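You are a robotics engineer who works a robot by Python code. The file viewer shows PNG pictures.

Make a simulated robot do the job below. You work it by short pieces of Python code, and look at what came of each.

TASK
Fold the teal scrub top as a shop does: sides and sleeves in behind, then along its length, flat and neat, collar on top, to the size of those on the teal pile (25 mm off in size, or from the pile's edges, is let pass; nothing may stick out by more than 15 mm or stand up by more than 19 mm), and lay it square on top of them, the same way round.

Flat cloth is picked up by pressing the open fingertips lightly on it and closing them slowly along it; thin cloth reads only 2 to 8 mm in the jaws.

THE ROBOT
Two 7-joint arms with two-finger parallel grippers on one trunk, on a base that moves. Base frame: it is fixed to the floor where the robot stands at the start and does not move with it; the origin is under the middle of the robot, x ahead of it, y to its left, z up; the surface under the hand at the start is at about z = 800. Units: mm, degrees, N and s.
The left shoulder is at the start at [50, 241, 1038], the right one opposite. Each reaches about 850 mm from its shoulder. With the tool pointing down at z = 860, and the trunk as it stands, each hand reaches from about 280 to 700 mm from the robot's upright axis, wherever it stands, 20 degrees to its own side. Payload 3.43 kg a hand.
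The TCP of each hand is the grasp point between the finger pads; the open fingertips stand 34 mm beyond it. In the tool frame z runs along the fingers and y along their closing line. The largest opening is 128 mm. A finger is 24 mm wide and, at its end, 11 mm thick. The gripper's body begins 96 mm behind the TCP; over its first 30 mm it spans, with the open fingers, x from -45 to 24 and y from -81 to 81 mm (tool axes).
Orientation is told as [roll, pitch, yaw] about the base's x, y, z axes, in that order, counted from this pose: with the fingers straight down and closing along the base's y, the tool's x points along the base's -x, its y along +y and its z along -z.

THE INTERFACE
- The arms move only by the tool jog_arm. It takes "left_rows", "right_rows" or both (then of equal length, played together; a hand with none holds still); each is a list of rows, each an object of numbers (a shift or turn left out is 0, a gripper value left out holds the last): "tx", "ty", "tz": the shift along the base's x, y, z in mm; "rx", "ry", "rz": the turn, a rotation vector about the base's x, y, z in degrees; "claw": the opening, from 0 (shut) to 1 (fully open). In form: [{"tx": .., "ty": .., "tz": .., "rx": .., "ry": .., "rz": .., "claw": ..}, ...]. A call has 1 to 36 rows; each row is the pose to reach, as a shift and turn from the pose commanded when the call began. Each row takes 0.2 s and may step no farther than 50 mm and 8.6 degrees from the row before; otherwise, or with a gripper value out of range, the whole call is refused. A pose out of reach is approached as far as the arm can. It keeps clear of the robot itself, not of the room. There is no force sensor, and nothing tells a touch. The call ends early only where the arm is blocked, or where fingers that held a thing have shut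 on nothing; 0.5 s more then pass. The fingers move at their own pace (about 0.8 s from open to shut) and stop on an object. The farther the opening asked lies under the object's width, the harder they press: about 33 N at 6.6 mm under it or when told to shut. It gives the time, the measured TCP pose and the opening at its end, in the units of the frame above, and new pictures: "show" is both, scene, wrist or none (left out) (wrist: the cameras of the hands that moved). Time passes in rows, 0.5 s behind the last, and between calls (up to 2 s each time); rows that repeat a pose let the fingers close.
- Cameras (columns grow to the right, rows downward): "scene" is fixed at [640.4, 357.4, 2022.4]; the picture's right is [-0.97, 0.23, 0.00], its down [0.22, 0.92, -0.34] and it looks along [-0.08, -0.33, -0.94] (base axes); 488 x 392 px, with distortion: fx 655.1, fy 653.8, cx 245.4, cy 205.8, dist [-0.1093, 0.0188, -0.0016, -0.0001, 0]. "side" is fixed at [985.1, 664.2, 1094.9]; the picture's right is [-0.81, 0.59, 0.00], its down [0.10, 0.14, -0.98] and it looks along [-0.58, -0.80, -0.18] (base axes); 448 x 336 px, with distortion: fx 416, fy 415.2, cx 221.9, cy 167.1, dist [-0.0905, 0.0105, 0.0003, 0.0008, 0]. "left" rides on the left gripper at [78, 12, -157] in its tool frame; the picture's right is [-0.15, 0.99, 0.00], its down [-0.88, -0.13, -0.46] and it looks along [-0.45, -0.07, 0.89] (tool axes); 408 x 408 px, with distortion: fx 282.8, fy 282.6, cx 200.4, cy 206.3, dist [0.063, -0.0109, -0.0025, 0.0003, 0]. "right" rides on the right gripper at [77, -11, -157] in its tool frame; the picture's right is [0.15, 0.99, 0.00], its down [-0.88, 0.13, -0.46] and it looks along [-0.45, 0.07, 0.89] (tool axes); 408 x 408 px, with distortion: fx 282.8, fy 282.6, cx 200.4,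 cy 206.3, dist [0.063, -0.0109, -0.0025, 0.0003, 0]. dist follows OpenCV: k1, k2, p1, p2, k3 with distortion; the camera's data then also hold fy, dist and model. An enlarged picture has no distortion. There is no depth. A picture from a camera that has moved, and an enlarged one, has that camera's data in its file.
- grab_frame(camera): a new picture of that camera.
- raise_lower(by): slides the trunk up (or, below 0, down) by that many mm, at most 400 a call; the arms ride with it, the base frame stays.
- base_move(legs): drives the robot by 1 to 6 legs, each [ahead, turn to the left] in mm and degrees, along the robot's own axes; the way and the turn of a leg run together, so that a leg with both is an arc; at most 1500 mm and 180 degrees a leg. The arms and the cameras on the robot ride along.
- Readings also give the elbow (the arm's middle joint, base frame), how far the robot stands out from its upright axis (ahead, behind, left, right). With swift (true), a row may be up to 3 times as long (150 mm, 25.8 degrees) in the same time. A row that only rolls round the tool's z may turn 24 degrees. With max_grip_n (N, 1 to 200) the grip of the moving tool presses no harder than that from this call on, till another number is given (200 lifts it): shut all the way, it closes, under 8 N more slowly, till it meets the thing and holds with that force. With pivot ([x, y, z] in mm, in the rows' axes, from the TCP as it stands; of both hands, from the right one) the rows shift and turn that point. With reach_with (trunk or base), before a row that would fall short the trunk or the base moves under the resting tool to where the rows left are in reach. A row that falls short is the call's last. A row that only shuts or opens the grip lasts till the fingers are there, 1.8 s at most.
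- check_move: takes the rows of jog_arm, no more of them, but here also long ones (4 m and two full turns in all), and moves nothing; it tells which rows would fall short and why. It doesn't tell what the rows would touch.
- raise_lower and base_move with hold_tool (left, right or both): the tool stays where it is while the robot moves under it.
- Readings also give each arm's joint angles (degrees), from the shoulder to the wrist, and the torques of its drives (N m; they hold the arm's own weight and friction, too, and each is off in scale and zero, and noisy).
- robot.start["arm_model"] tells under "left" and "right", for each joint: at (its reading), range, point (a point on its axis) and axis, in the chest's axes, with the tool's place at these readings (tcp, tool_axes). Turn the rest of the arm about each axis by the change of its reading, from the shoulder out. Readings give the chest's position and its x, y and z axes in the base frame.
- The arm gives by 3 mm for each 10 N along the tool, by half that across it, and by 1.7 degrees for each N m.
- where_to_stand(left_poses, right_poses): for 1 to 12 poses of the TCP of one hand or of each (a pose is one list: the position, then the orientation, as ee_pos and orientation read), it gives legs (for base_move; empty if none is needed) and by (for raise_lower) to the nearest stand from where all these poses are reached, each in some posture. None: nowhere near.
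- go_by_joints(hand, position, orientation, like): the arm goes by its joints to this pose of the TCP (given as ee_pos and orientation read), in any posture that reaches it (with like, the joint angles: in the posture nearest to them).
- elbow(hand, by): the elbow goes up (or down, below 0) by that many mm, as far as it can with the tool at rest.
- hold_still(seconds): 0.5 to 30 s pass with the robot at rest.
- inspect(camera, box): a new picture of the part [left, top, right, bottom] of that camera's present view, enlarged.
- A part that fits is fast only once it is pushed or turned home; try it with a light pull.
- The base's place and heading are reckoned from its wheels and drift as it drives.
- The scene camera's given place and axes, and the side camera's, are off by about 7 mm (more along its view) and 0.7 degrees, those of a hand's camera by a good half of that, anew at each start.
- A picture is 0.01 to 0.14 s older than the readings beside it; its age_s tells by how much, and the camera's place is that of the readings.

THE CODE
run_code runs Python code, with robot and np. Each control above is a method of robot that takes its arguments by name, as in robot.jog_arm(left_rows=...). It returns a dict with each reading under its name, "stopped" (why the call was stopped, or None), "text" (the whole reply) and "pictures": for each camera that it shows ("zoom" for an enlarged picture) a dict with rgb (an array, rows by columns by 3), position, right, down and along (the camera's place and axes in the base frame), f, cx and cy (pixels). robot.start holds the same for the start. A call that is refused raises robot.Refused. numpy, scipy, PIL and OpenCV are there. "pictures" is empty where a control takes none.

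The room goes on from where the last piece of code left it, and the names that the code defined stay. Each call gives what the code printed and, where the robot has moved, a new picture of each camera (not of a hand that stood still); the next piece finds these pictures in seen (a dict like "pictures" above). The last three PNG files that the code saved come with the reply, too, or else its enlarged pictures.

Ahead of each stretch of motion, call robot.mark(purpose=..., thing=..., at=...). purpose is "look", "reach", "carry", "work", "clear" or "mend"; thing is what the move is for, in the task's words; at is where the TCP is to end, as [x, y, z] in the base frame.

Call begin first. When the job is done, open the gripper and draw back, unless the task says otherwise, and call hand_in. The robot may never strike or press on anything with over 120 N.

Request:
begin()

```text
The code runs in /workdir/runs/start0.
time: 0.0
left_ee_pos: [499.5, 237.1, 1070.2]
left_orientation: [0.0, 0.1, 0.1]
left_opening: 128.2
left_joint angles: [139.8, 28.5, -125.4, 69.6, 131.7, -99.4, 30.9]
left_joint torques: [12.82, -2.61, 4.4, -4.96, -0.03, -0.28, 0.02]
left_elbow: [240.0, 375.0, 1245.0]
right_ee_pos: [366.4, -71.1, 1141.8]
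right_orientation: [0.3, 0.0, -0.1]
right_opening: 128.2
right_joint angles: [153.8, 15.5, -115.5, 79.7, -30.5, 100.2, -124.6]
right_joint torques: [6.83, 2.54, 3.19, -3.4, -0.02, -0.02, -0.07]
right_elbow: [192.0, -306.0, 1307.0]
trunk travel left (down, up): [-209.0, 192.0]
robot x, y, heading: [-1.9, 3.4, 0.1]
stands out: [550.0, 280.0, 450.0, 380.0]
chest position: [0.0, -0.0, 1038.0]
chest axes: [[1.0, 0.0, 0.0], [0.0, 1.0, 0.0], [0.0, 0.0, 1.0]]
at 0 s; pictures: scene, right, left, side
```

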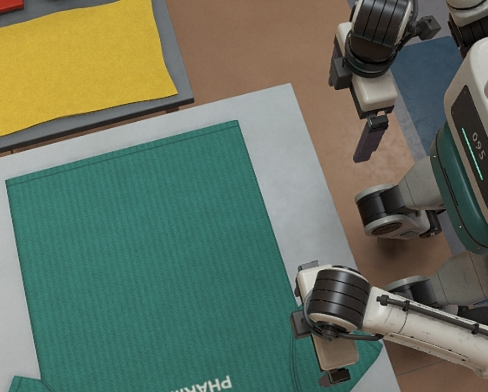

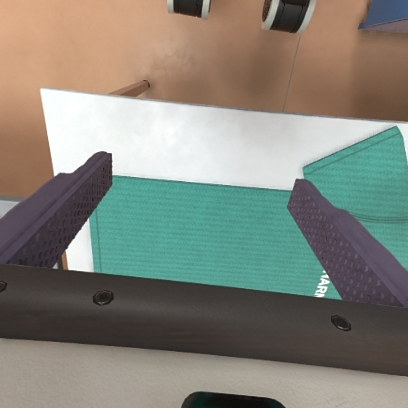

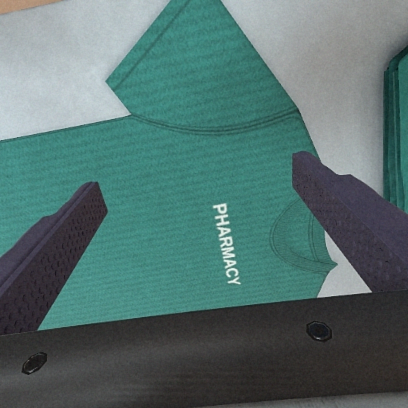

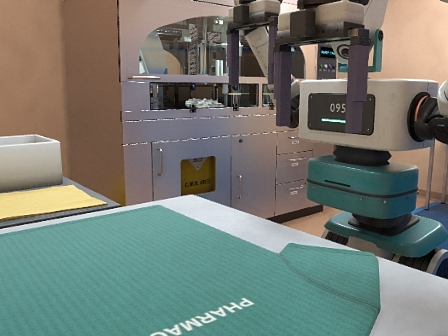

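```python
import numpy as np, cv2, json
from PIL import Image
print(robot.start.keys())
print(robot.start['text'])
for k,v in robot.start['pictures'].items():
    print(k, {a:(b if a!='rgb' else b.shape) for a,b in v.items()})
print(json.dumps(robot.start['arm_model']))
def up(p,name,s=3):
    im=Image.fromarray(p['rgb']); im=im.resize((im.width*s,im.height*s),Image.LANCZOS); im.save(name)
P=robot.start['pictures']
up(P['scene'],'scene.png');up(P['left'],'left.png');up(P['side'],'side.png')
```

```text
dict_keys(['stopped', 'text', 'time', 'left_ee_pos', 'left_orientation', 'left_opening', 'left_joint angles', 'left_joint torques', 'left_elbow', 'right_ee_pos', 'right_orientation', 'right_opening', 'right_joint angles', 'right_joint torques', 'right_elbow', 'trunk travel left (down, up)', 'robot x, y, heading', 'stands out', 'chest position', 'chest axes', 'pictures', 'arm_model'])
time: 0.0
left_ee_pos: [499.5, 237.1, 1070.2]
left_orientation: [0.0, 0.1, 0.1]
left_opening: 128.2
left_joint angles: [139.8, 28.5, -125.4, 69.6, 131.7, -99.4, 30.9]
left_joint torques: [12.82, -2.61, 4.4, -4.96, -0.03, -0.28, 0.02]
left_elbow: [240.0, 375.0, 1245.0]
right_ee_pos: [366.4, -71.1, 1141.8]
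right_orientation: [0.3, 0.0, -0.1]
right_opening: 128.2
right_joint angles: [153.8, 15.5, -115.5, 79.7, -30.5, 100.2, -124.6]
right_joint torques: [6.83, 2.54, 3.19, -3.4, -0.02, -0.02, -0.07]
right_elbow: [192.0, -306.0, 1307.0]
trunk travel left (down, up): [-209.0, 192.0]
robot x, y, heading: [-1.9, 3.4, 0.1]
stands out: [550.0, 280.0, 450.0, 380.0]
chest position: [0.0, -0.0, 1038.0]
chest axes: [[1.0, 0.0, 0.0], [0.0, 1.0, 0.0], [0.0, 0.0, 1.0]]
scene {'position': array([ 640.4,  357.4, 2022.4]), 'right': array([-0.9727,  0.2321,  0.    ]), 'down': array([ 0.2185,  0.9157, -0.3373]), 'along': array([-0.0783, -0.3281, -0.9414]), 'f': 655.1, 'cx': 245.4, 'cy': 205.8, 'fy': 653.8, 'dist': array([-1.093e-01,  1.880e-02, -1.600e-03, -1.000e-04,  0.000e+00]), 'model': 'radial', 'age_s': 0.03, 'rgb': (392, 488, 3)}
right {'position': array([ 288.8,  -82.5, 1298.1]), 'right': array([-0.1447,  0.9894,  0.0047]), 'down': array([0.8814, 0.1268, 0.4549]), 'along': array([ 0.4495,  0.07  , -0.8905]), 'f': 282.8, 'cx': 200.4, 'cy': 206.3, 'fy': 282.6, 'dist': array([ 0.063 , -0.0109, -0.0025,  0.0003,  0.    ]), 'model': 'radial', 'age_s': 0.036, 'rgb': (408, 408, 3)}
left {'position': array([ 421.9,  248.2, 1227.7]), 'right': array([ 0.1446,  0.9895, -0.0015]), 'down': array([ 0.882 , -0.1281,  0.4534]), 'along': array([ 0.4484, -0.0668, -0.8913]), 'f': 282.8, 'cx': 200.4, 'cy': 206.3, 'fy': 282.6, 'dist': array([ 0.063 , -0.0109, -0.0025,  0.0003,  0.    ]), 'model': 'radial', 'age_s': 0.038, 'rgb': (408, 408, 3)}
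side {'position': array([ 985.1,  664.2, 1094.9]), 'right': array([-0.808 ,  0.5891,  0.    ]), 'down': array([ 0.1041,  0.1428, -0.9843]), 'along': array([-0.5798, -0.7953, -0.1767]), 'f': 416.0, 'cx': 221.9, 'cy': 167.1, 'fy': 415.2, 'dist': array([-0.0905,  0.0105,  0.0003,  0.0008,  0.    ]), 'model': 'radial', 'age_s': 0.049, 'rgb': (336, 448, 3)}
{"left": {"at": [139.81, 28.5, -125.43, 69.61, 131.74, -99.36, 30.87], "range": [[-66.0, 170.0], [-23.0, 147.0], [-147.0, 147.0], [2.0, 144.0], [-164.0, 164.0], [-115.0, 115.0], [-172.0, 172.0]], "point": [[50.0, 176.8, 0.0], [50.0, 241.2, 0.0], [102.7, 285.5, 62.4], [239.7, 374.7, 206.6], [326.9, 340.2, 235.2], [499.9, 237.2, 268.2], [499.8, 237.1, 213.2]], "axis": [[0.0, -1.0, 0.0], [-0.7639, 0.0, 0.6453], [-0.5671, -0.4771, -0.6713], [0.4439, 0.5095, -0.7371], [-0.8479, 0.505, -0.1615], [-0.5119, -0.8591, 0.0012], [0.0016, 0.0005, 1.0]], "slides": [false, false, false, false, false, false, false], "tcp": [499.5, 237.1, 32.2], "tool_axes": [[-1.0, -0.0013, 0.0016], [-0.0013, 1.0, -0.0004], [-0.0016, -0.0005, -1.0]]}, "right": {"at": [153.8, 15.46, -115.47, 79.67, -30.47, 100.19, -124.58], "range": [[-66.0, 170.0], [-23.0, 147.0], [-147.0, 147.0], [2.0, 144.0], [-164.0, 164.0], [-115.0, 115.0], [-172.0, 172.0]], "point": [[50.0, -176.7, 0.0], [50.0, -241.1, 0.0], [89.6, -265.9, 80.4], [191.7, -306.4, 268.6], [252.1, -237.2, 302.9], [366.5, -72.3, 339.8], [366.5, -72.0, 284.8]], "axis": [[0.0, -1.0, 0.0], [0.8973, 0.0, -0.4415], [0.4255, -0.2666, 0.8648], [-0.7595, 0.4144, 0.5014], [0.5604, 0.8082, 0.1809], [-0.8221, 0.5694, 0.0031], [-0.0002, 0.0051, -1.0]], "slides": [false, false, false, false, false, false, false], "tcp": [366.4, -71.1, 103.8], "tool_axes": [[-1.0, 0.0022, 0.0003], [0.0022, 1.0, 0.0051], [-0.0002, 0.0051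, -1.0]]}}
at 0 s; pictures: scene.png, left.png, side.png
```

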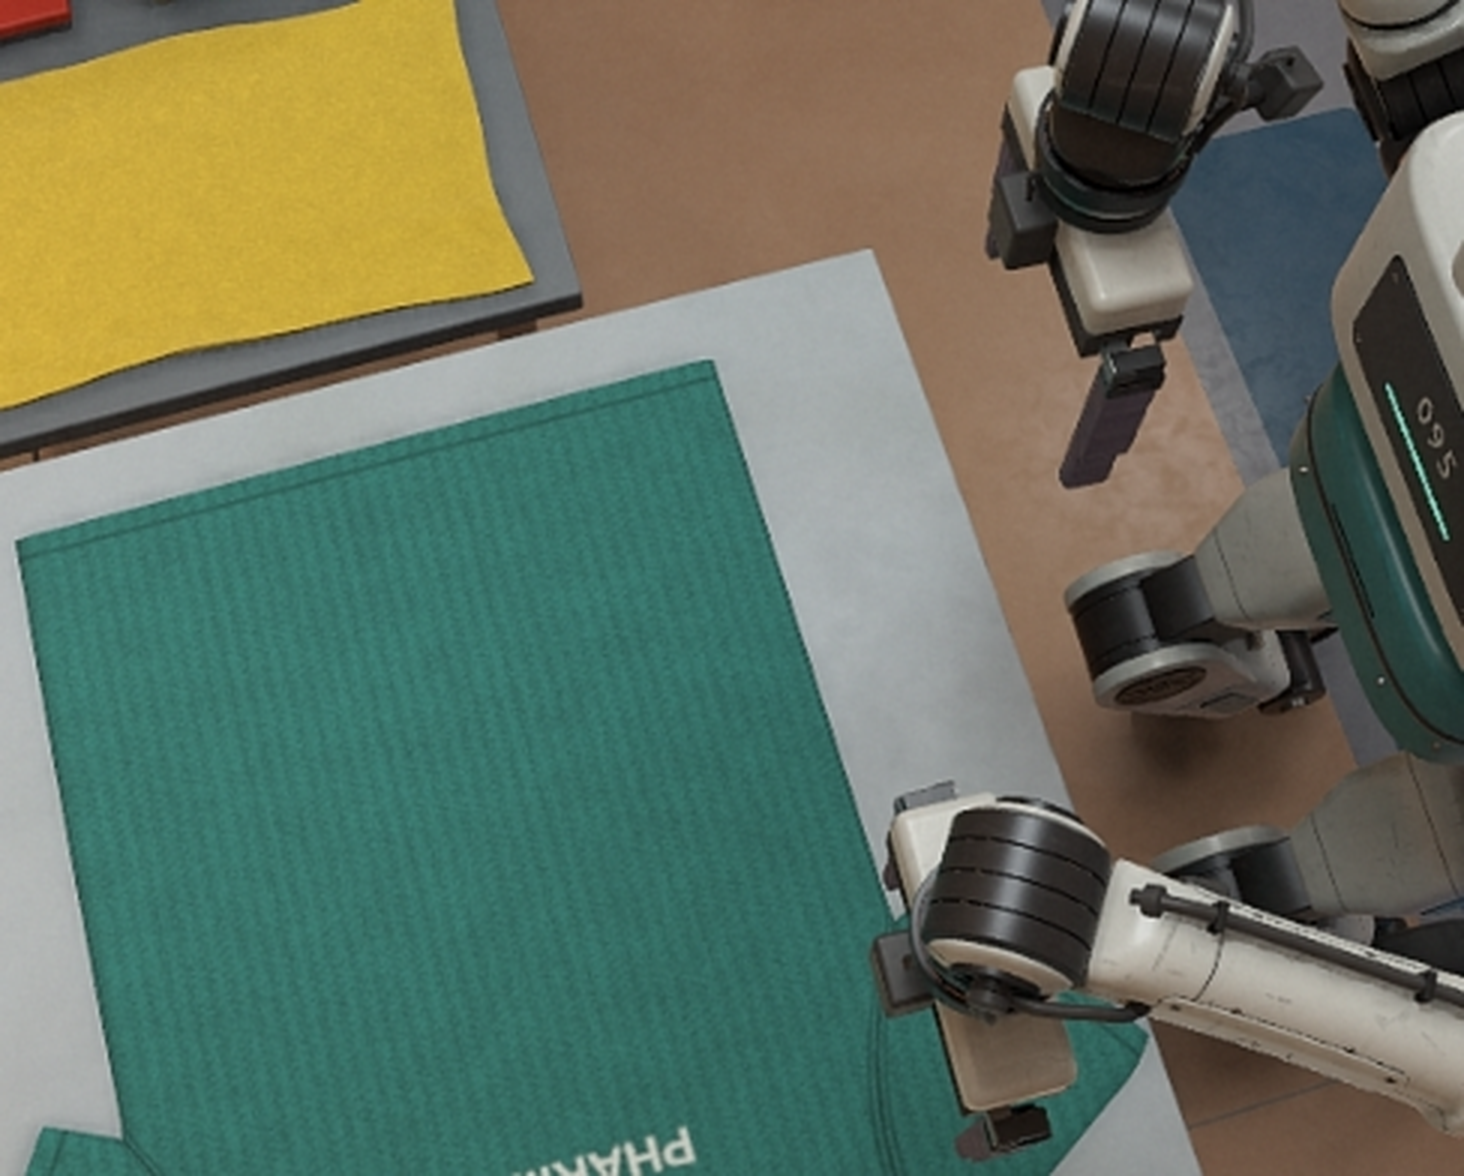

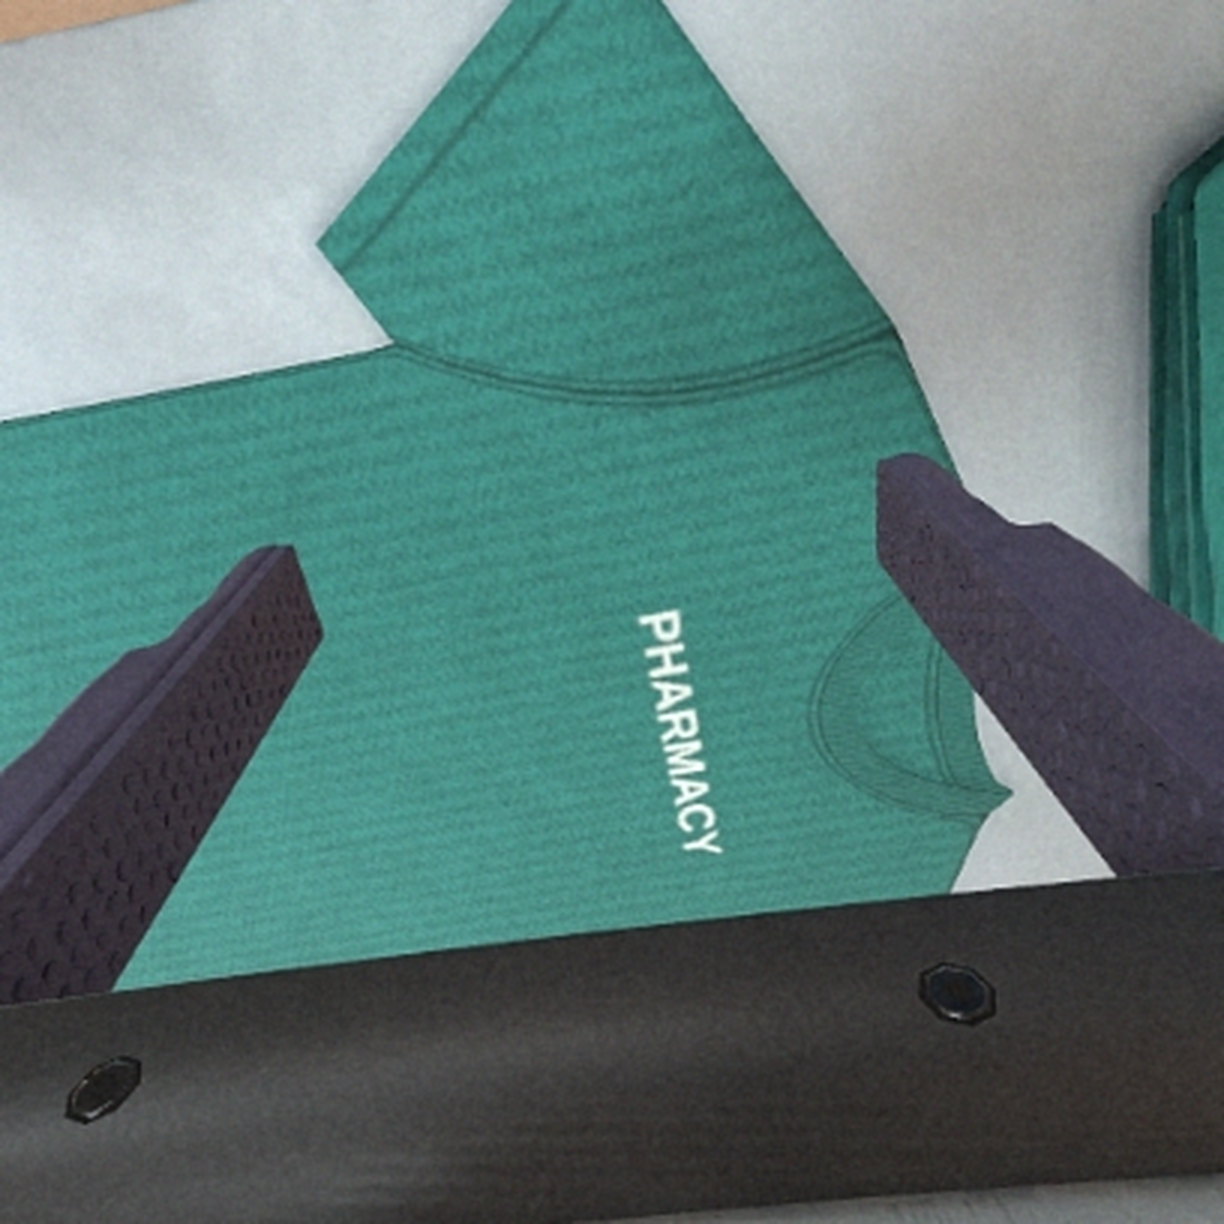

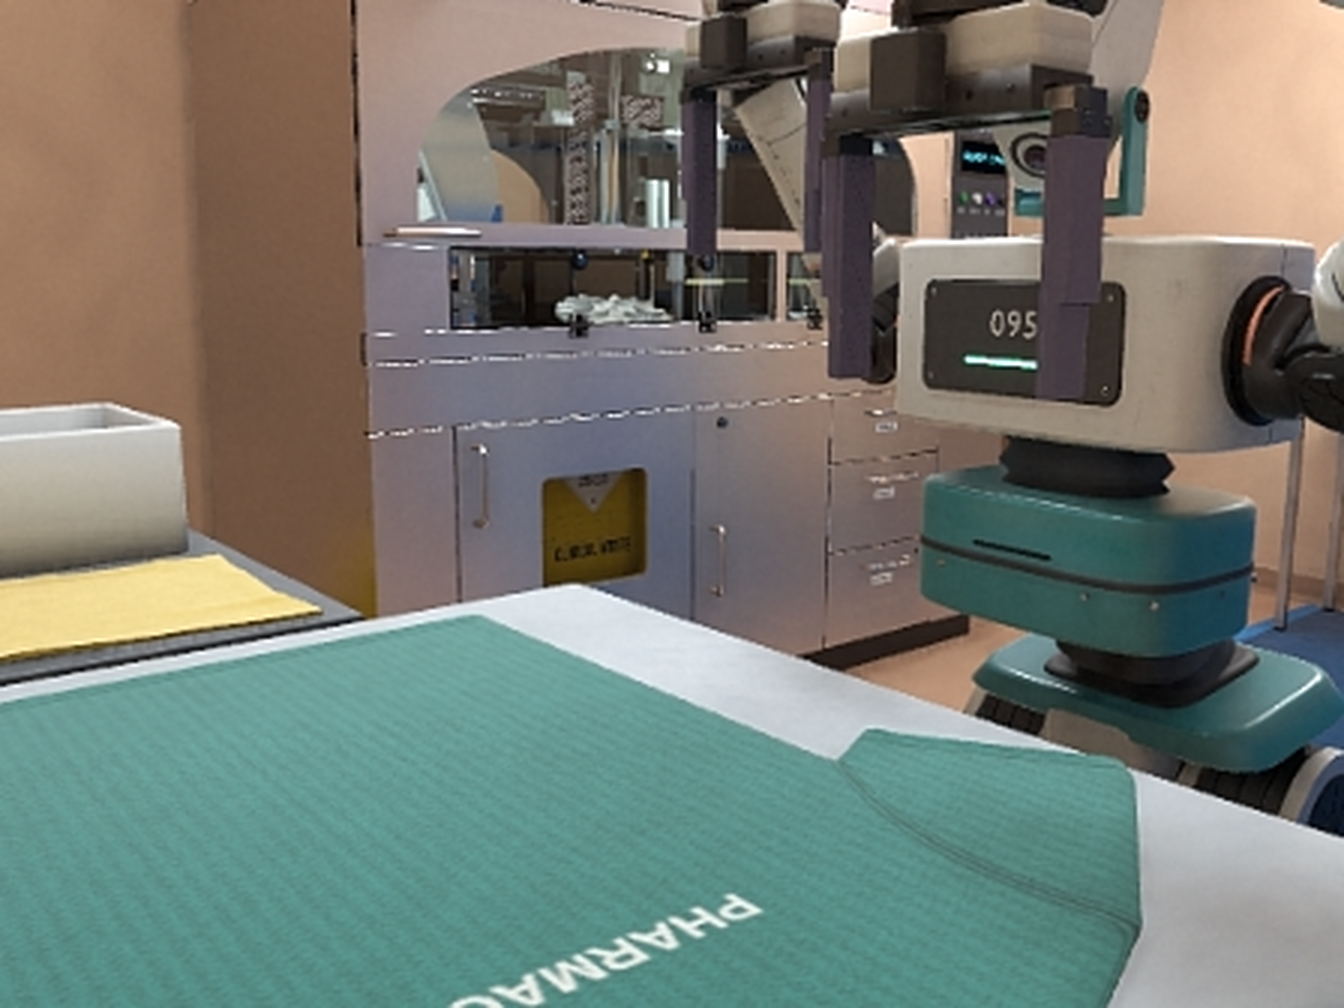

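```python
def cam_R(p): return np.array([p['right'],p['down'],p['along']],float)
def proj(p,X):
    X=np.asarray(X,float); Y=(X-np.asarray(p['position']))@cam_R(p).T
    x=Y[...,0]/Y[...,2]; y=Y[...,1]/Y[...,2]
    d=p.get('dist',None)
    if d is not None:
        k1,k2,p1,p2,k3=d; r2=x*x+y*y; rad=1+k1*r2+k2*r2*r2+k3*r2**3
        xd=x*rad+2*p1*x*y+p2*(r2+2*x*x); yd=y*rad+p1*(r2+2*y*y)+2*p2*x*y
        bad=(r2>1.6)|(Y[...,2]<=0)
    else: xd,yd=x,y; bad=Y[...,2]<=0
    u=p['f']*xd+p['cx']; v=p.get('fy',p['f'])*yd+p['cy']
    u=np.where(bad,-1e4,u); v=np.where(bad,-1e4,v)
    return np.stack([u,v],-1)
def ray(p,uv):
    K=np.array([[p['f'],0,p['cx']],[0,p.get('fy',p['f']),p['cy']],[0,0,1]])
    d=p.get('dist',None); d=np.zeros(5) if d is None else np.asarray(d,float)
    n=cv2.undistortPoints(np.array([[uv]],float),K,d)[0,0]
    r=np.array([n[0],n[1],1])@cam_R(p); return r/np.linalg.norm(r)
def hit(p,uv,z=800):
    r=ray(p,uv); o=np.asarray(p['position'],float); return o+r*(z-o[2])/r[2]
def tri(ps,uvs):
    A=np.zeros((3,3));b=np.zeros(3)
    for p,uv in zip(ps,uvs):
        r=ray(p,uv);M=np.eye(3)-np.outer(r,r);A+=M;b+=M@np.asarray(p['position'])
    X=np.linalg.solve(A,b); return X,[np.round(proj(p,X)-uv,1) for p,uv in zip(ps,uvs)]
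def topmap(p,name=None,z=800,xr=(250,1150),yr=(-450,850),s=1.0,grid=100):
    # picture: up = +x, left = +y
    xs=np.arange(xr[1],xr[0],-1/s); ys=np.arange(yr[1],yr[0],-1/s)
    Y,X=np.meshgrid(ys,xs); uv=proj(p,np.stack([X,Y,np.full_like(X,z)],-1)).astype(np.float32)
    im=cv2.remap(p['rgb'],uv[...,0],uv[...,1],cv2.INTER_CUBIC)
    if grid:
        ov=im.copy()
        for x in range(int(np.ceil(xr[0]/grid))*grid,xr[1]+1,grid):
            r=int(round((xr[1]-x)*s)); cv2.line(ov,(0,r),(im.shape[1],r),(255,255,0),1); cv2.putText(im,str(x),(2,r-2),0,0.45,(255,0,0),1);cv2.putText(ov,str(x),(2,r-2),0,0.45,(255,0,0),1)
        for y in range(int(np.ceil(yr[0]/grid))*grid,yr[1]+1,grid):
            c=int(round((yr[1]-y)*s)); cv2.line(ov,(c,0),(c,im.shape[0]),(255,255,0),1); cv2.putText(im,str(y),(c+2,12),0,0.45,(255,0,0),1);cv2.putText(ov,str(y),(c+2,12),0,0.45,(255,0,0),1)
        im=cv2.addWeighted(im,0.65,ov,0.35,0)
    if name: Image.fromarray(im).save(name)
    return im
topmap(P['scene'],'m_scene.png');topmap(P['left'],'m_left.png');topmap(P['right'],'m_right.png')
```

```text
at 0 s; pictures: m_scene.png, m_left.png, m_right.png
```

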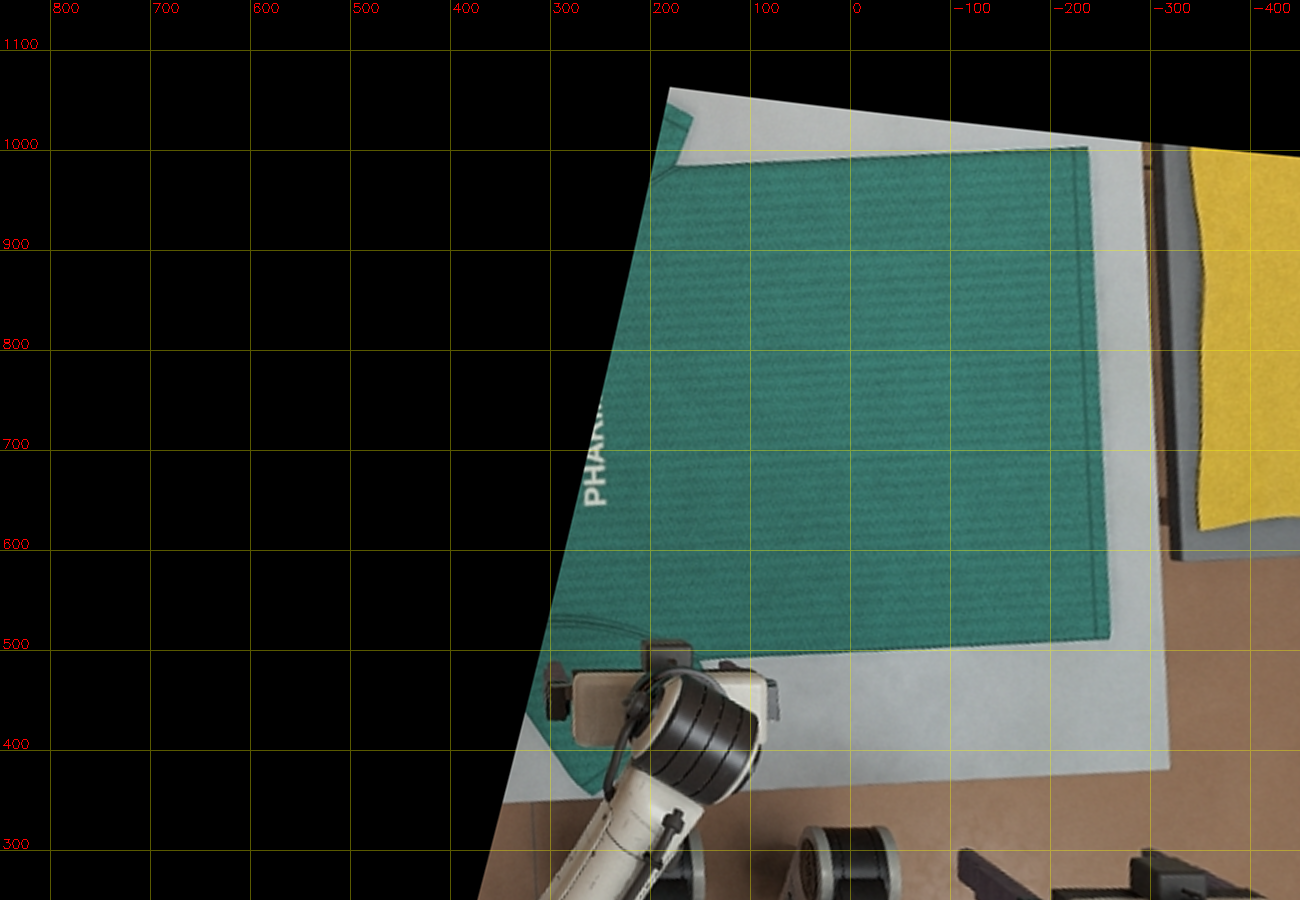

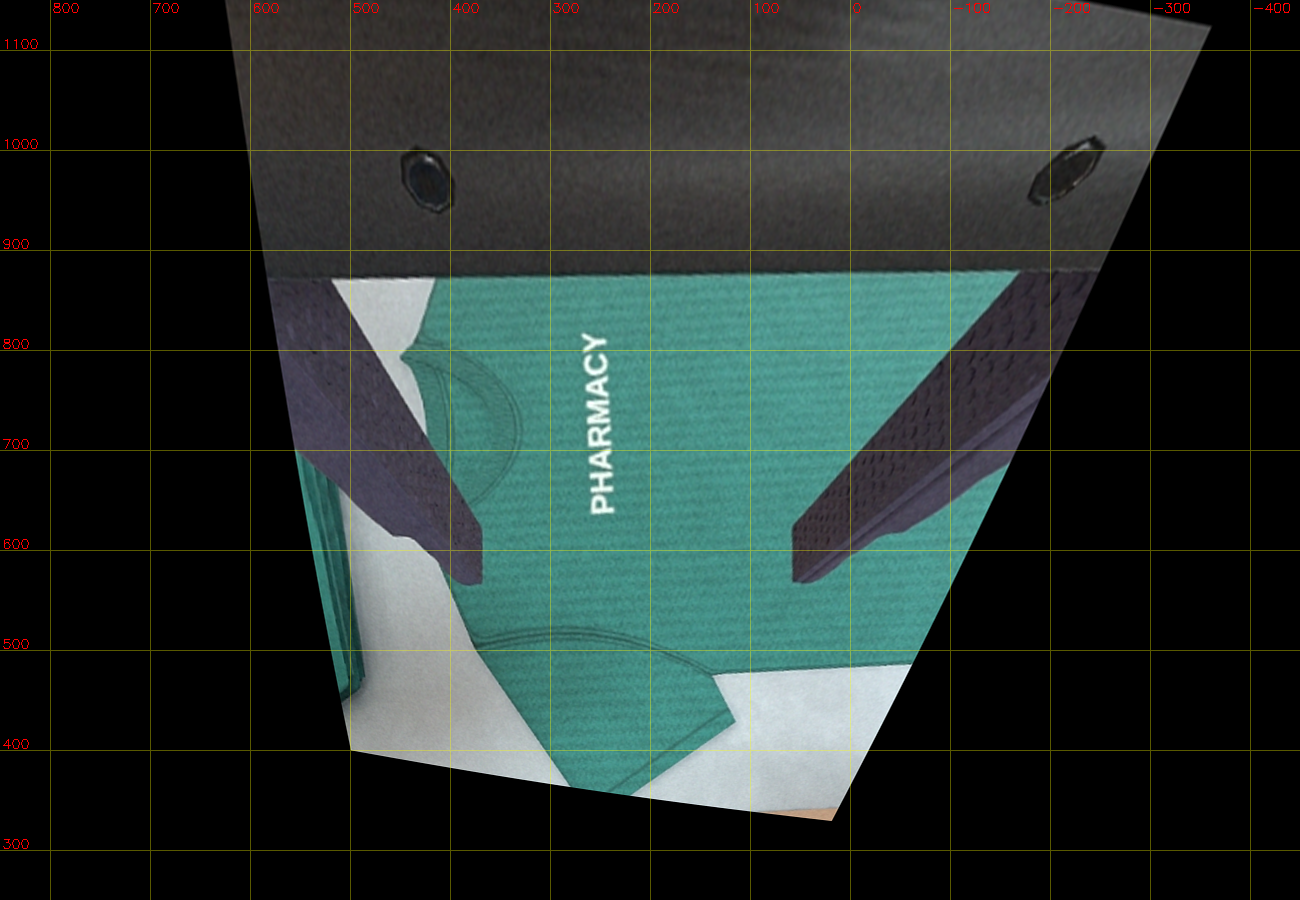

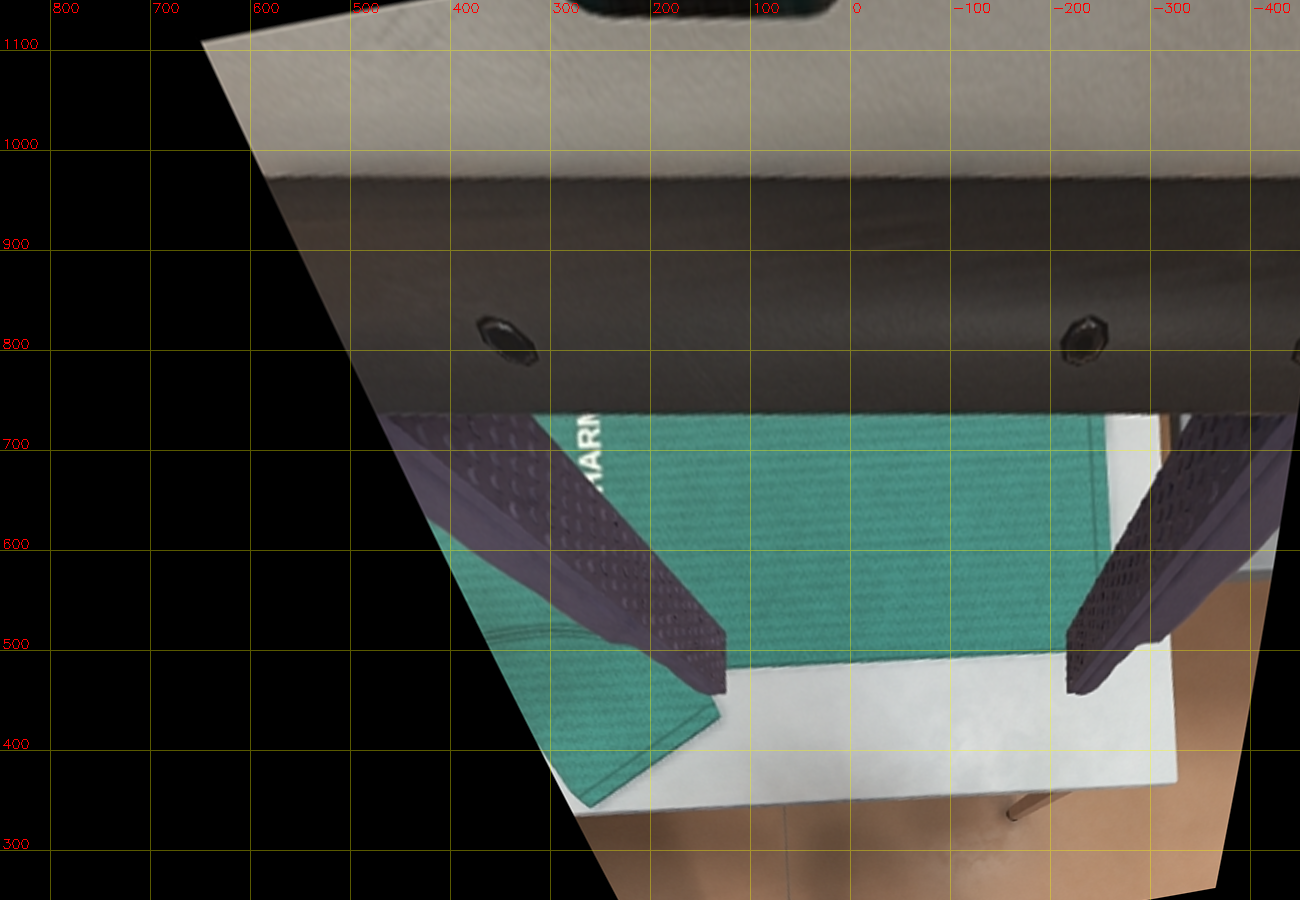

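```python
import time, os
print(os.cpu_count())
from scipy.spatial.transform import Rotation as Rot, Slerp
R0=np.diag([-1.,1,-1])
def RR(rpy): return Rot.from_euler('xyz',rpy,degrees=True)
S=robot.start
cmd={h:[np.array(S[h+'_ee_pos'],float),RR(S[h+'_orientation'])] for h in('left','right')}
last=S
def mkrows(h,poses):
    p0,r0=cmd[h]; rows=[]
    for q in poses:
        p,r=q[0],q[1]; d=np.asarray(p,float)-p0; rv=(r*r0.inv()).as_rotvec(degrees=True)
        row=dict(tx=float(d[0]),ty=float(d[1]),tz=float(d[2]),rx=float(rv[0]),ry=float(rv[1]),rz=float(rv[2]))
        if len(q)>2 and q[2] is not None: row['claw']=float(q[2])
        rows.append(row)
    return rows
def line(a,b,n,ease=True,claw=None):
    out=[]
    sl=Slerp([0,1],Rot.concatenate([a[1],b[1]]))
    for i in range(1,n+1):
        t=i/n
        if ease: t=0.5*t+0.5*(t*t*(3-2*t))
        out.append((np.asarray(a[0],float)*(1-t)+np.asarray(b[0],float)*t,sl(t),claw))
    return out
def state(r):
    for h in('left','right'):
        print(h,r[h+'_ee_pos'],r[h+'_orientation'],'open',r[h+'_opening'],'| cmd',np.round(cmd[h][0],1),'| q',r[h+'_joint angles'],'tq',r[h+'_joint torques'])
    print('t',r['time'],'stopped',r['stopped'],'chest',r['chest position'],'base',r['robot x, y, heading'])
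def go(L=None,R=None,show='none',**kw):
    global last
    a={}
    if L: a['left_rows']=mkrows('left',L)
    if R: a['right_rows']=mkrows('right',R)
    r=robot.jog_arm(show=show,**a,**kw); last=r
    for h,q in(('left',L),('right',R)):
        if q:
            if r['stopped']: cmd[h]=[np.array(r[h+'_ee_pos'],float),RR(r[h+'_orientation'])]
            else: cmd[h]=[np.asarray(q[-1][0],float),q[-1][1]]
    state(r)
    if r['stopped']: print(r['text'])
    return r
def chk(L=None,R=None):
    a={}
    if L: a['left_rows']=mkrows('left',L)
    if R: a['right_rows']=mkrows('right',R)
    r=robot.check_move(**a); print(r['text']); return r
Lp=line(cmd['left'],([490,560,1100],RR([15,0,0])),9)
chk(L=Lp)
z=robot.inspect(camera='left',box=[230,150,408,328])
```

```text
2
every row is in reach
at 0 s; pictures: scene, side, 003_zoom.png
```

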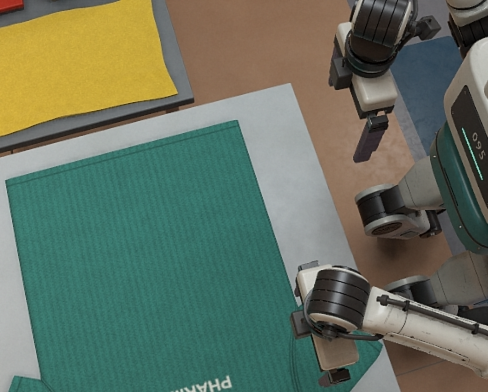

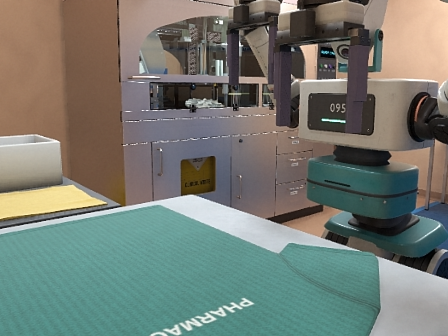

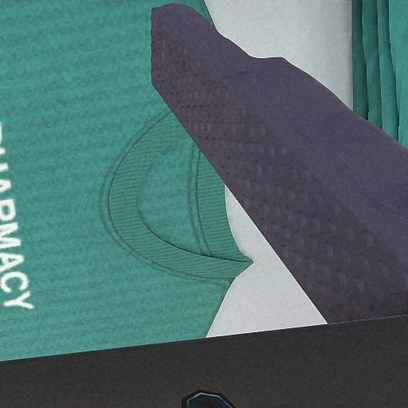

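```python
robot.mark(purpose='look',thing='teal pile',at=[490,560,1100])
r=go(L=Lp,show='wrist')
V1=r['pictures']['left']
up(V1,'left.png'); topmap(V1,'m_left.png',xr=(250,1150),yr=(50,1150))
```

```text
left [489.5, 560.1, 1100.1] [14.6, 0.2, -0.3] open 128.2 | cmd [ 490.  560. 1100.] | q [137.3, 42.0, -130.4, 39.6, 100.2, -109.3, -15.4] tq [12.08, -7.93, 3.15, -3.66, -0.47, -0.07, -0.03]
right [366.3, -71.3, 1141.9] [0.3, 0.0, -0.1] open 128.2 | cmd [ 366.4  -71.1 1141.8] | q [153.8, 15.5, -115.5, 79.7, -30.5, 100.2, -124.6] tq [6.82, 2.07, 3.59, -3.63, 0.0, -0.04, -0.06]
t 2.3 stopped None chest [-0.1, -0.1, 1038.1] base [-1.9, 3.4, 0.1]
at 2 s; pictures: scene, left, side, left.png, m_left.png
```

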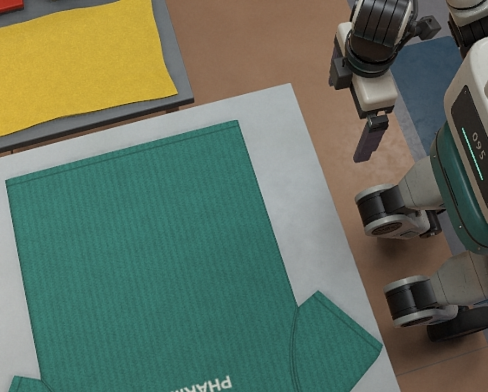

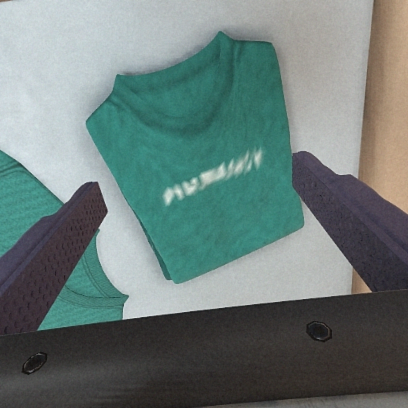

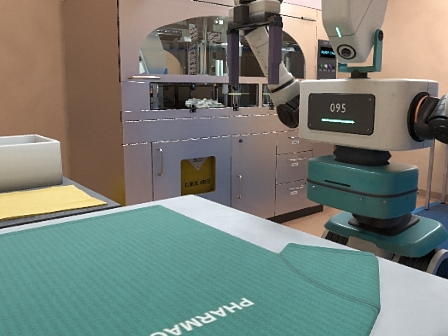

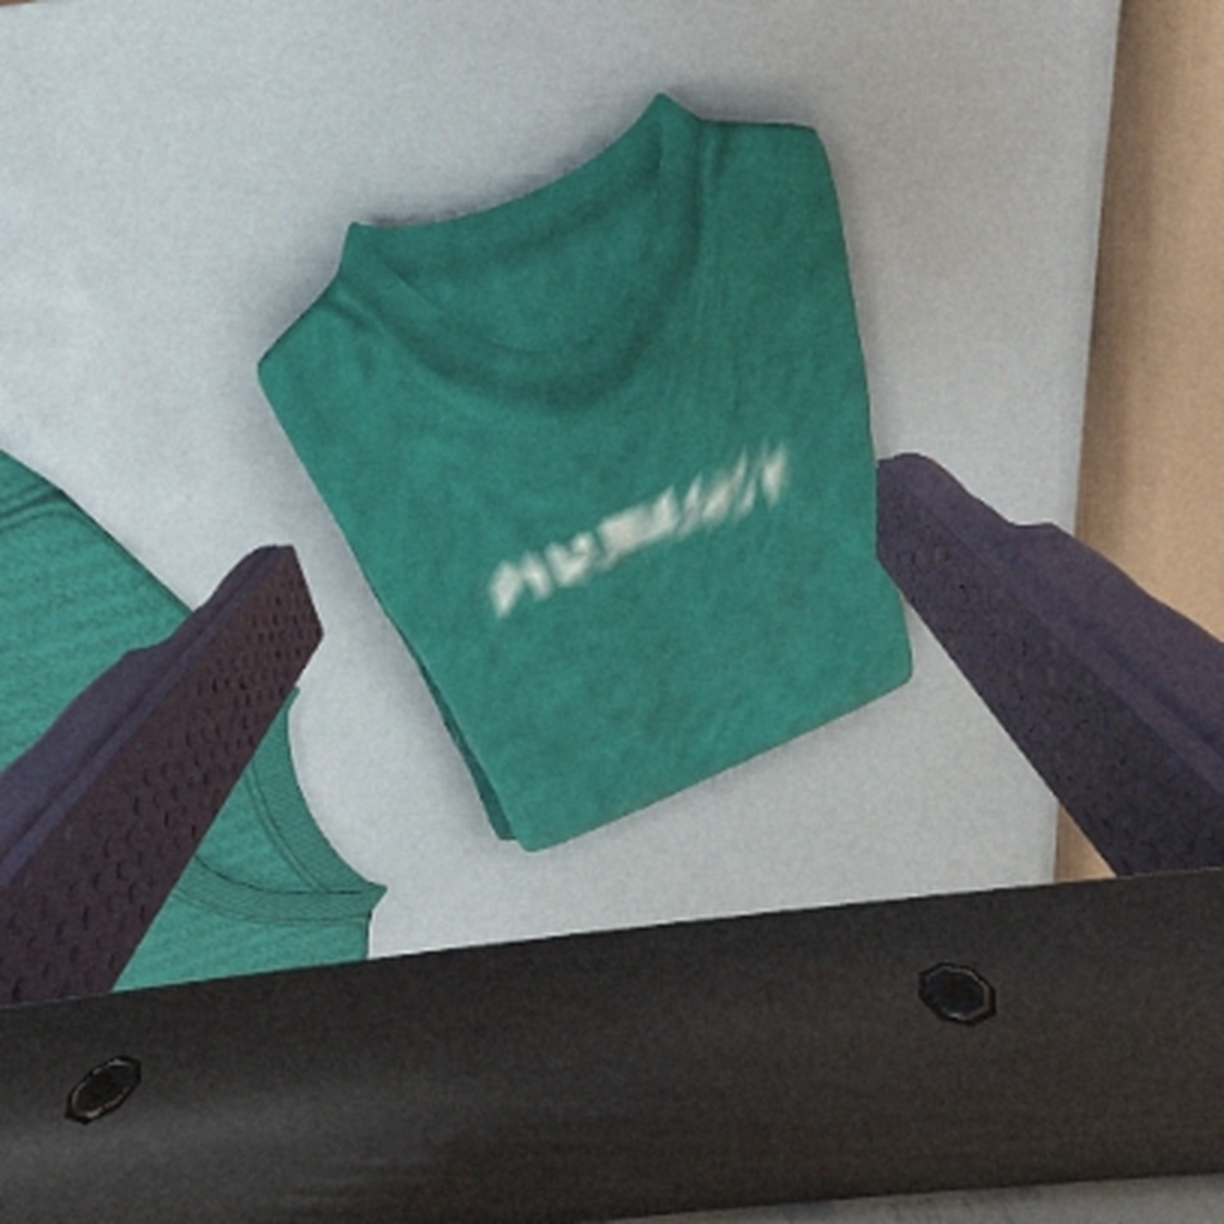

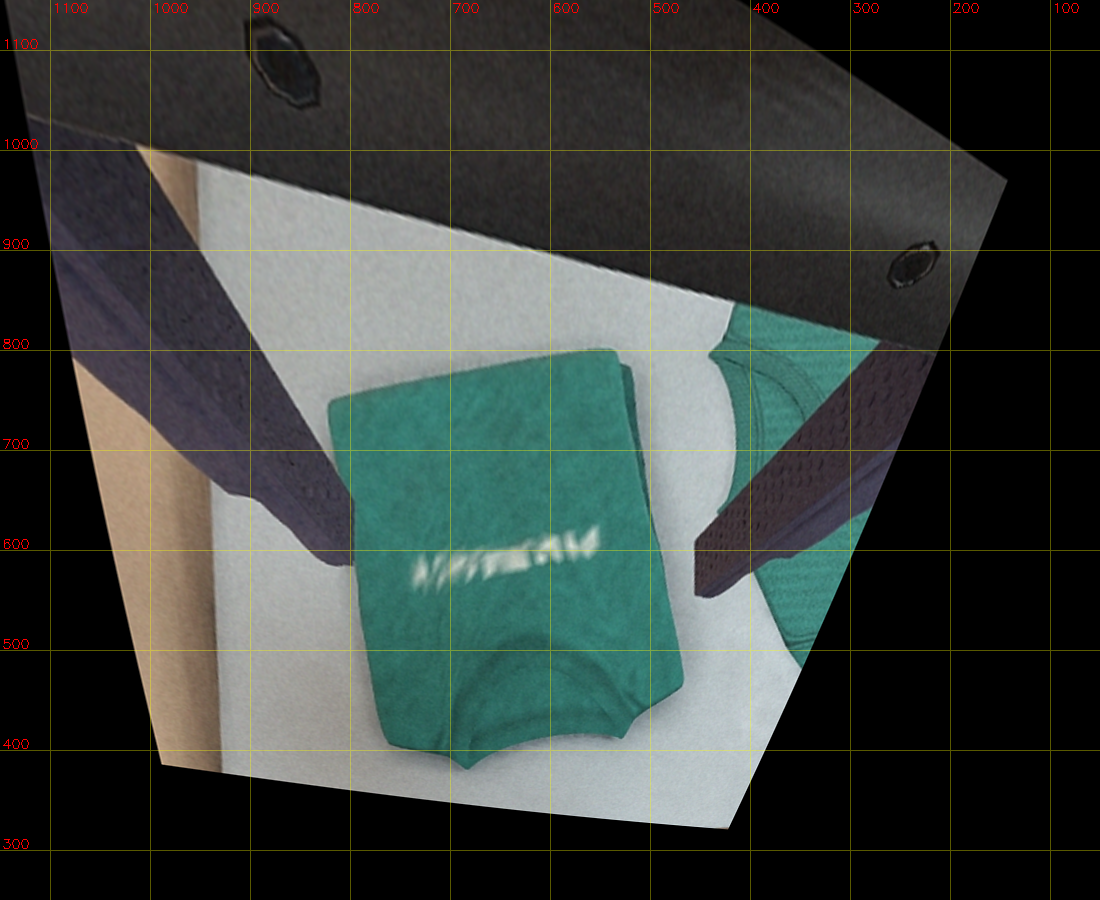

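```python
Z={}
Z['a']=robot.inspect(camera='left',box=[70,20,210,160])['pictures']['zoom']
Z['b']=robot.inspect(camera='left',box=[190,10,330,150])['pictures']['zoom']
Z['c']=robot.inspect(camera='left',box=[70,180,210,320])['pictures']['zoom']
Z['d']=robot.inspect(camera='left',box=[200,150,340,290])['pictures']['zoom']
for k in Z: print(k,{a:(b if a!='rgb' else b.shape) for a,b in Z[k].items()})
im=np.vstack([np.hstack([Z['a']['rgb'],Z['b']['rgb']]),np.hstack([Z['c']['rgb'],Z['d']['rgb']])])
Image.fromarray(im).resize((1632,1632),Image.LANCZOS).save('z.png')
SC1=seen['scene']; SD1=seen['side']
```

```text
a {'position': array([ 412. ,  531.7, 1255.5]), 'right': array([0.1516, 0.9567, 0.2485]), 'down': array([ 0.8812, -0.2448,  0.4045]), 'along': array([ 0.4479,  0.1576, -0.8801]), 'f': 835.3, 'cx': 379.7, 'cy': 538.7, 'age_s': 0.039, 'rgb': (408, 408, 3)}
b {'position': array([ 412. ,  531.7, 1255.5]), 'right': array([0.1516, 0.9567, 0.2485]), 'down': array([ 0.8812, -0.2448,  0.4045]), 'along': array([ 0.4479,  0.1576, -0.8801]), 'f': 836.7, 'cx': 30.5, 'cy': 567.5, 'age_s': 0.039, 'rgb': (408, 408, 3)}
c {'position': array([ 412. ,  531.7, 1255.5]), 'right': array([0.1516, 0.9567, 0.2485]), 'down': array([ 0.8812, -0.2448,  0.4045]), 'along': array([ 0.4479,  0.1576, -0.8801]), 'f': 828.2, 'cx': 378.4, 'cy': 77.0, 'age_s': 0.039, 'rgb': (408, 408, 3)}
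d {'position': array([ 412. ,  531.7, 1255.5]), 'right': array([0.1516, 0.9567, 0.2485]), 'down': array([ 0.8812, -0.2448,  0.4045]), 'along': array([ 0.4479,  0.1576, -0.8801]), 'f': 826.3, 'cx': 3.5, 'cy': 163.8, 'age_s': 0.039, 'rgb': (408, 408, 3)}
at 2 s; pictures: z.png
```

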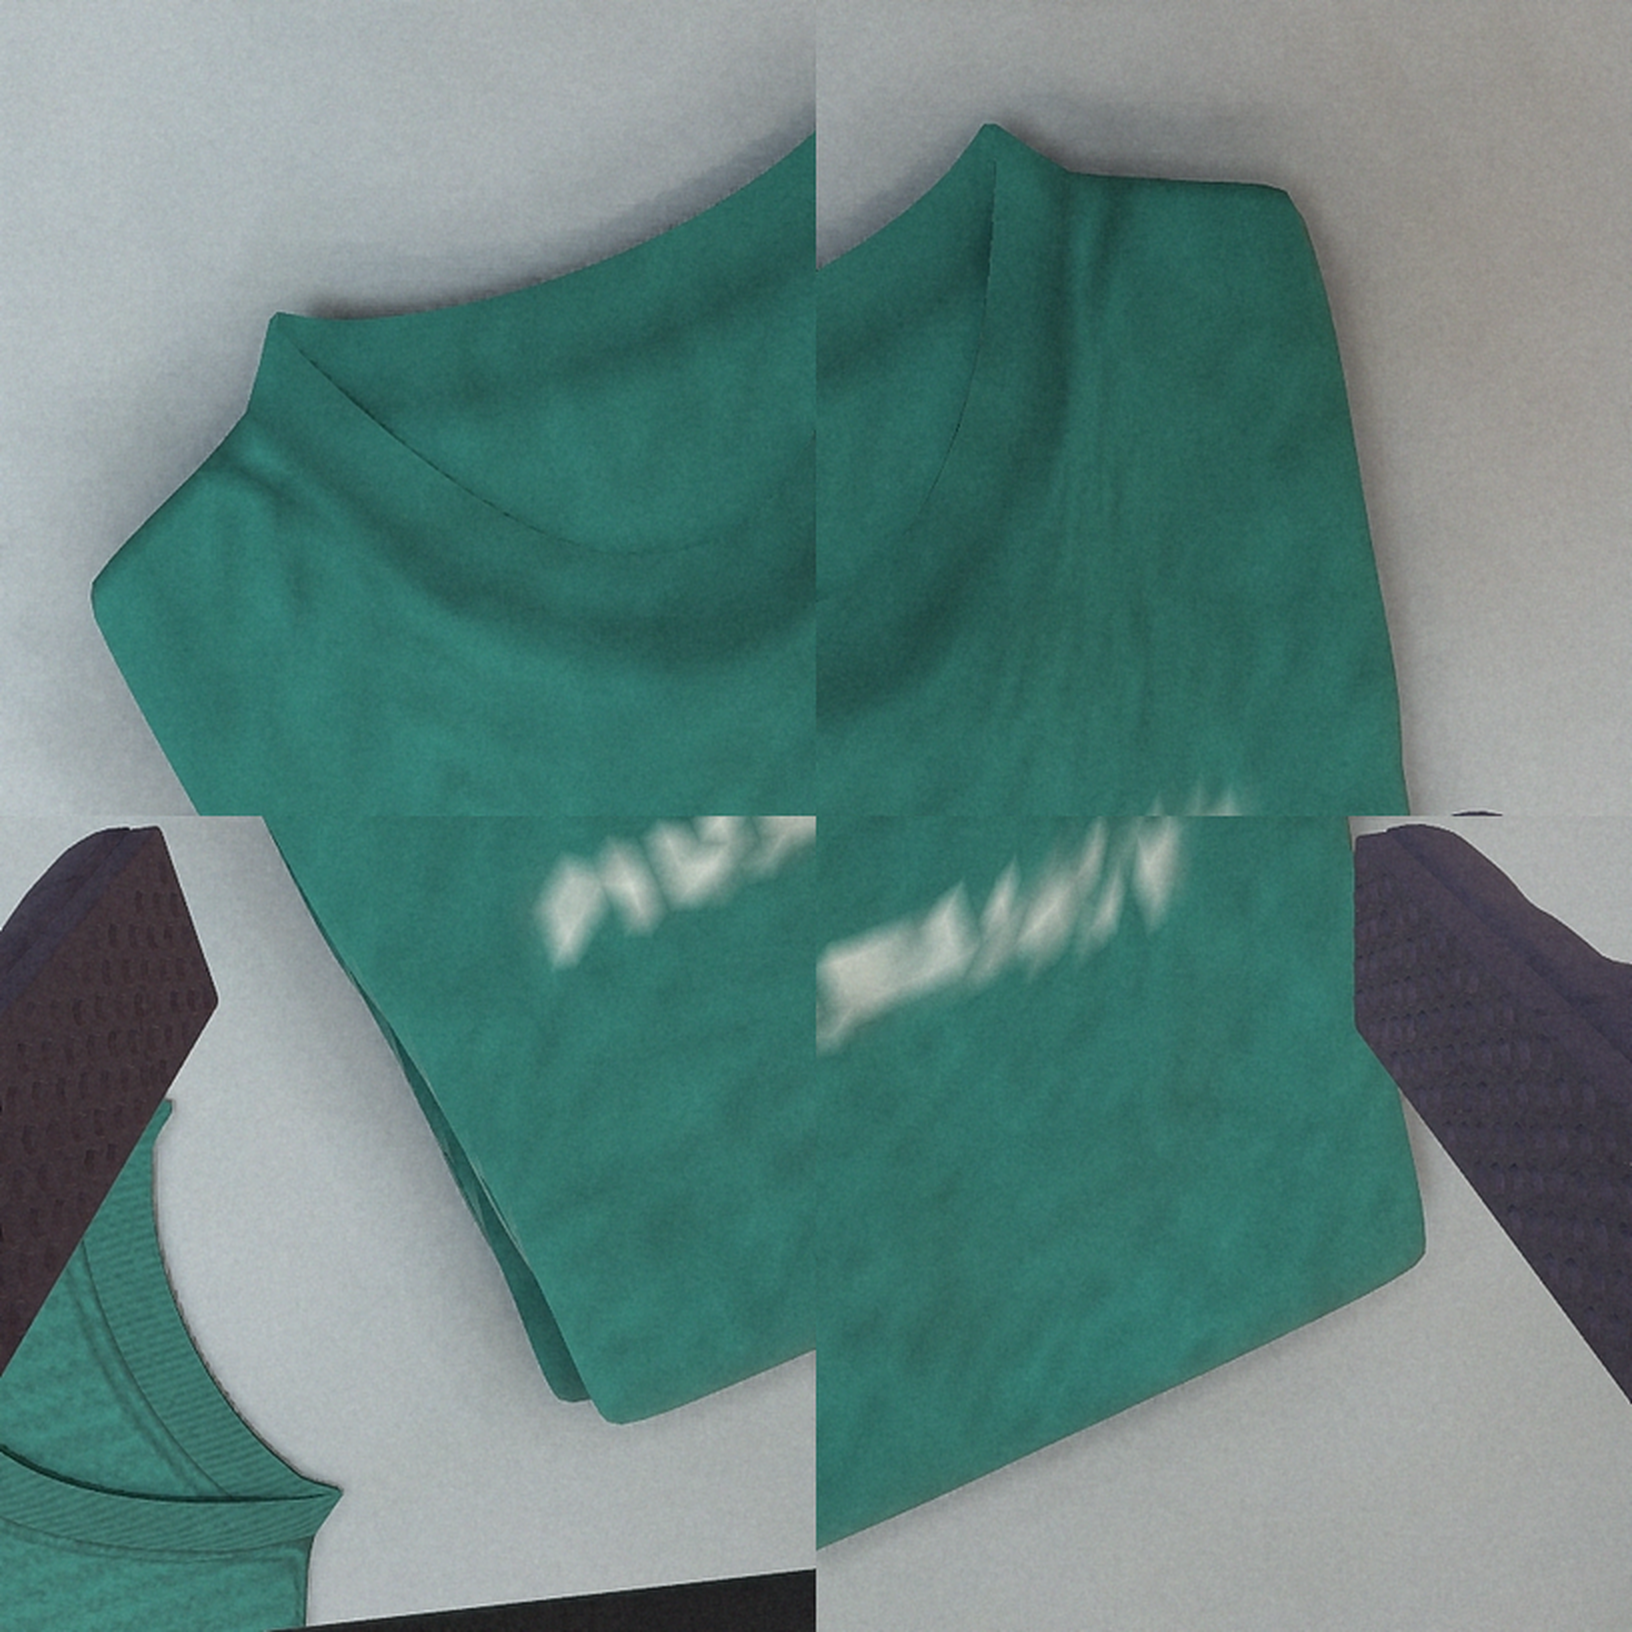

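```python
def zoom(cam,box): 
    p=robot.inspect(camera=cam,box=[int(b) for b in box])['pictures']['zoom']; p['cam']=cam; return p
def zoom_at(cam,ref,X,half=35):
    u,v=proj(ref,X); H,W=ref['rgb'].shape[:2]
    hw=half*W/H
    u=np.clip(u,hw,W-hw); v=np.clip(v,half,H-half)
    return zoom(cam,[u-hw,v-half,u+hw,v+half])
def sheet(ims,name,cols=3,cell=(500,420),labels=None):
    rows=(len(ims)+cols-1)//cols; out=np.zeros((rows*cell[1],cols*cell[0],3),np.uint8)
    for i,im in enumerate(ims):
        im=np.ascontiguousarray(im); h,w=im.shape[:2]; r,c=divmod(i,cols); out[r*cell[1]:r*cell[1]+h,c*cell[0]:c*cell[0]+w]=im[:cell[1],:cell[0]]
        if labels: cv2.putText(out,labels[i],(c*cell[0]+5,r*cell[1]+15),0,0.5,(255,0,0),1)
    Image.fromarray(out).save(name)
pts=dict(hemN=[505,-258,802],hemF=[995,-238,802],pitN=[480,143,802],slvLo=[432,122,802],slvHi=[348,258,802],tabC=[372,-322,800],P=[640,250,802],pitF=[980,172,802],shN=[500,370,802])
ZS={k:zoom_at('scene',SC1,pts[k]) for k in ['hemN','hemF','pitN','slvLo','slvHi','tabC','P','pitF']}
ZD={k:zoom_at('side',SD1,pts[k],30) for k in ['hemN','pitN','slvLo','slvHi','tabC','P','shN']}
ZR={k:zoom_at('right',P['right'],pts[k]) for k in ['hemN','slvLo','slvHi','tabC']}
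sheet([z['rgb'] for z in ZS.values()],'zs.png',labels=list(ZS))
sheet([z['rgb'] for z in ZD.values()],'zd.png',labels=list(ZD))
sheet([z['rgb'] for z in ZR.values()],'zr.png',cols=2,labels=list(ZR))
import shutil; print(shutil.which('gcc'),shutil.which('cc'),shutil.which('g++'))
```

```text
None None None
at 2 s; pictures: zs.png, zd.png, zr.png
```

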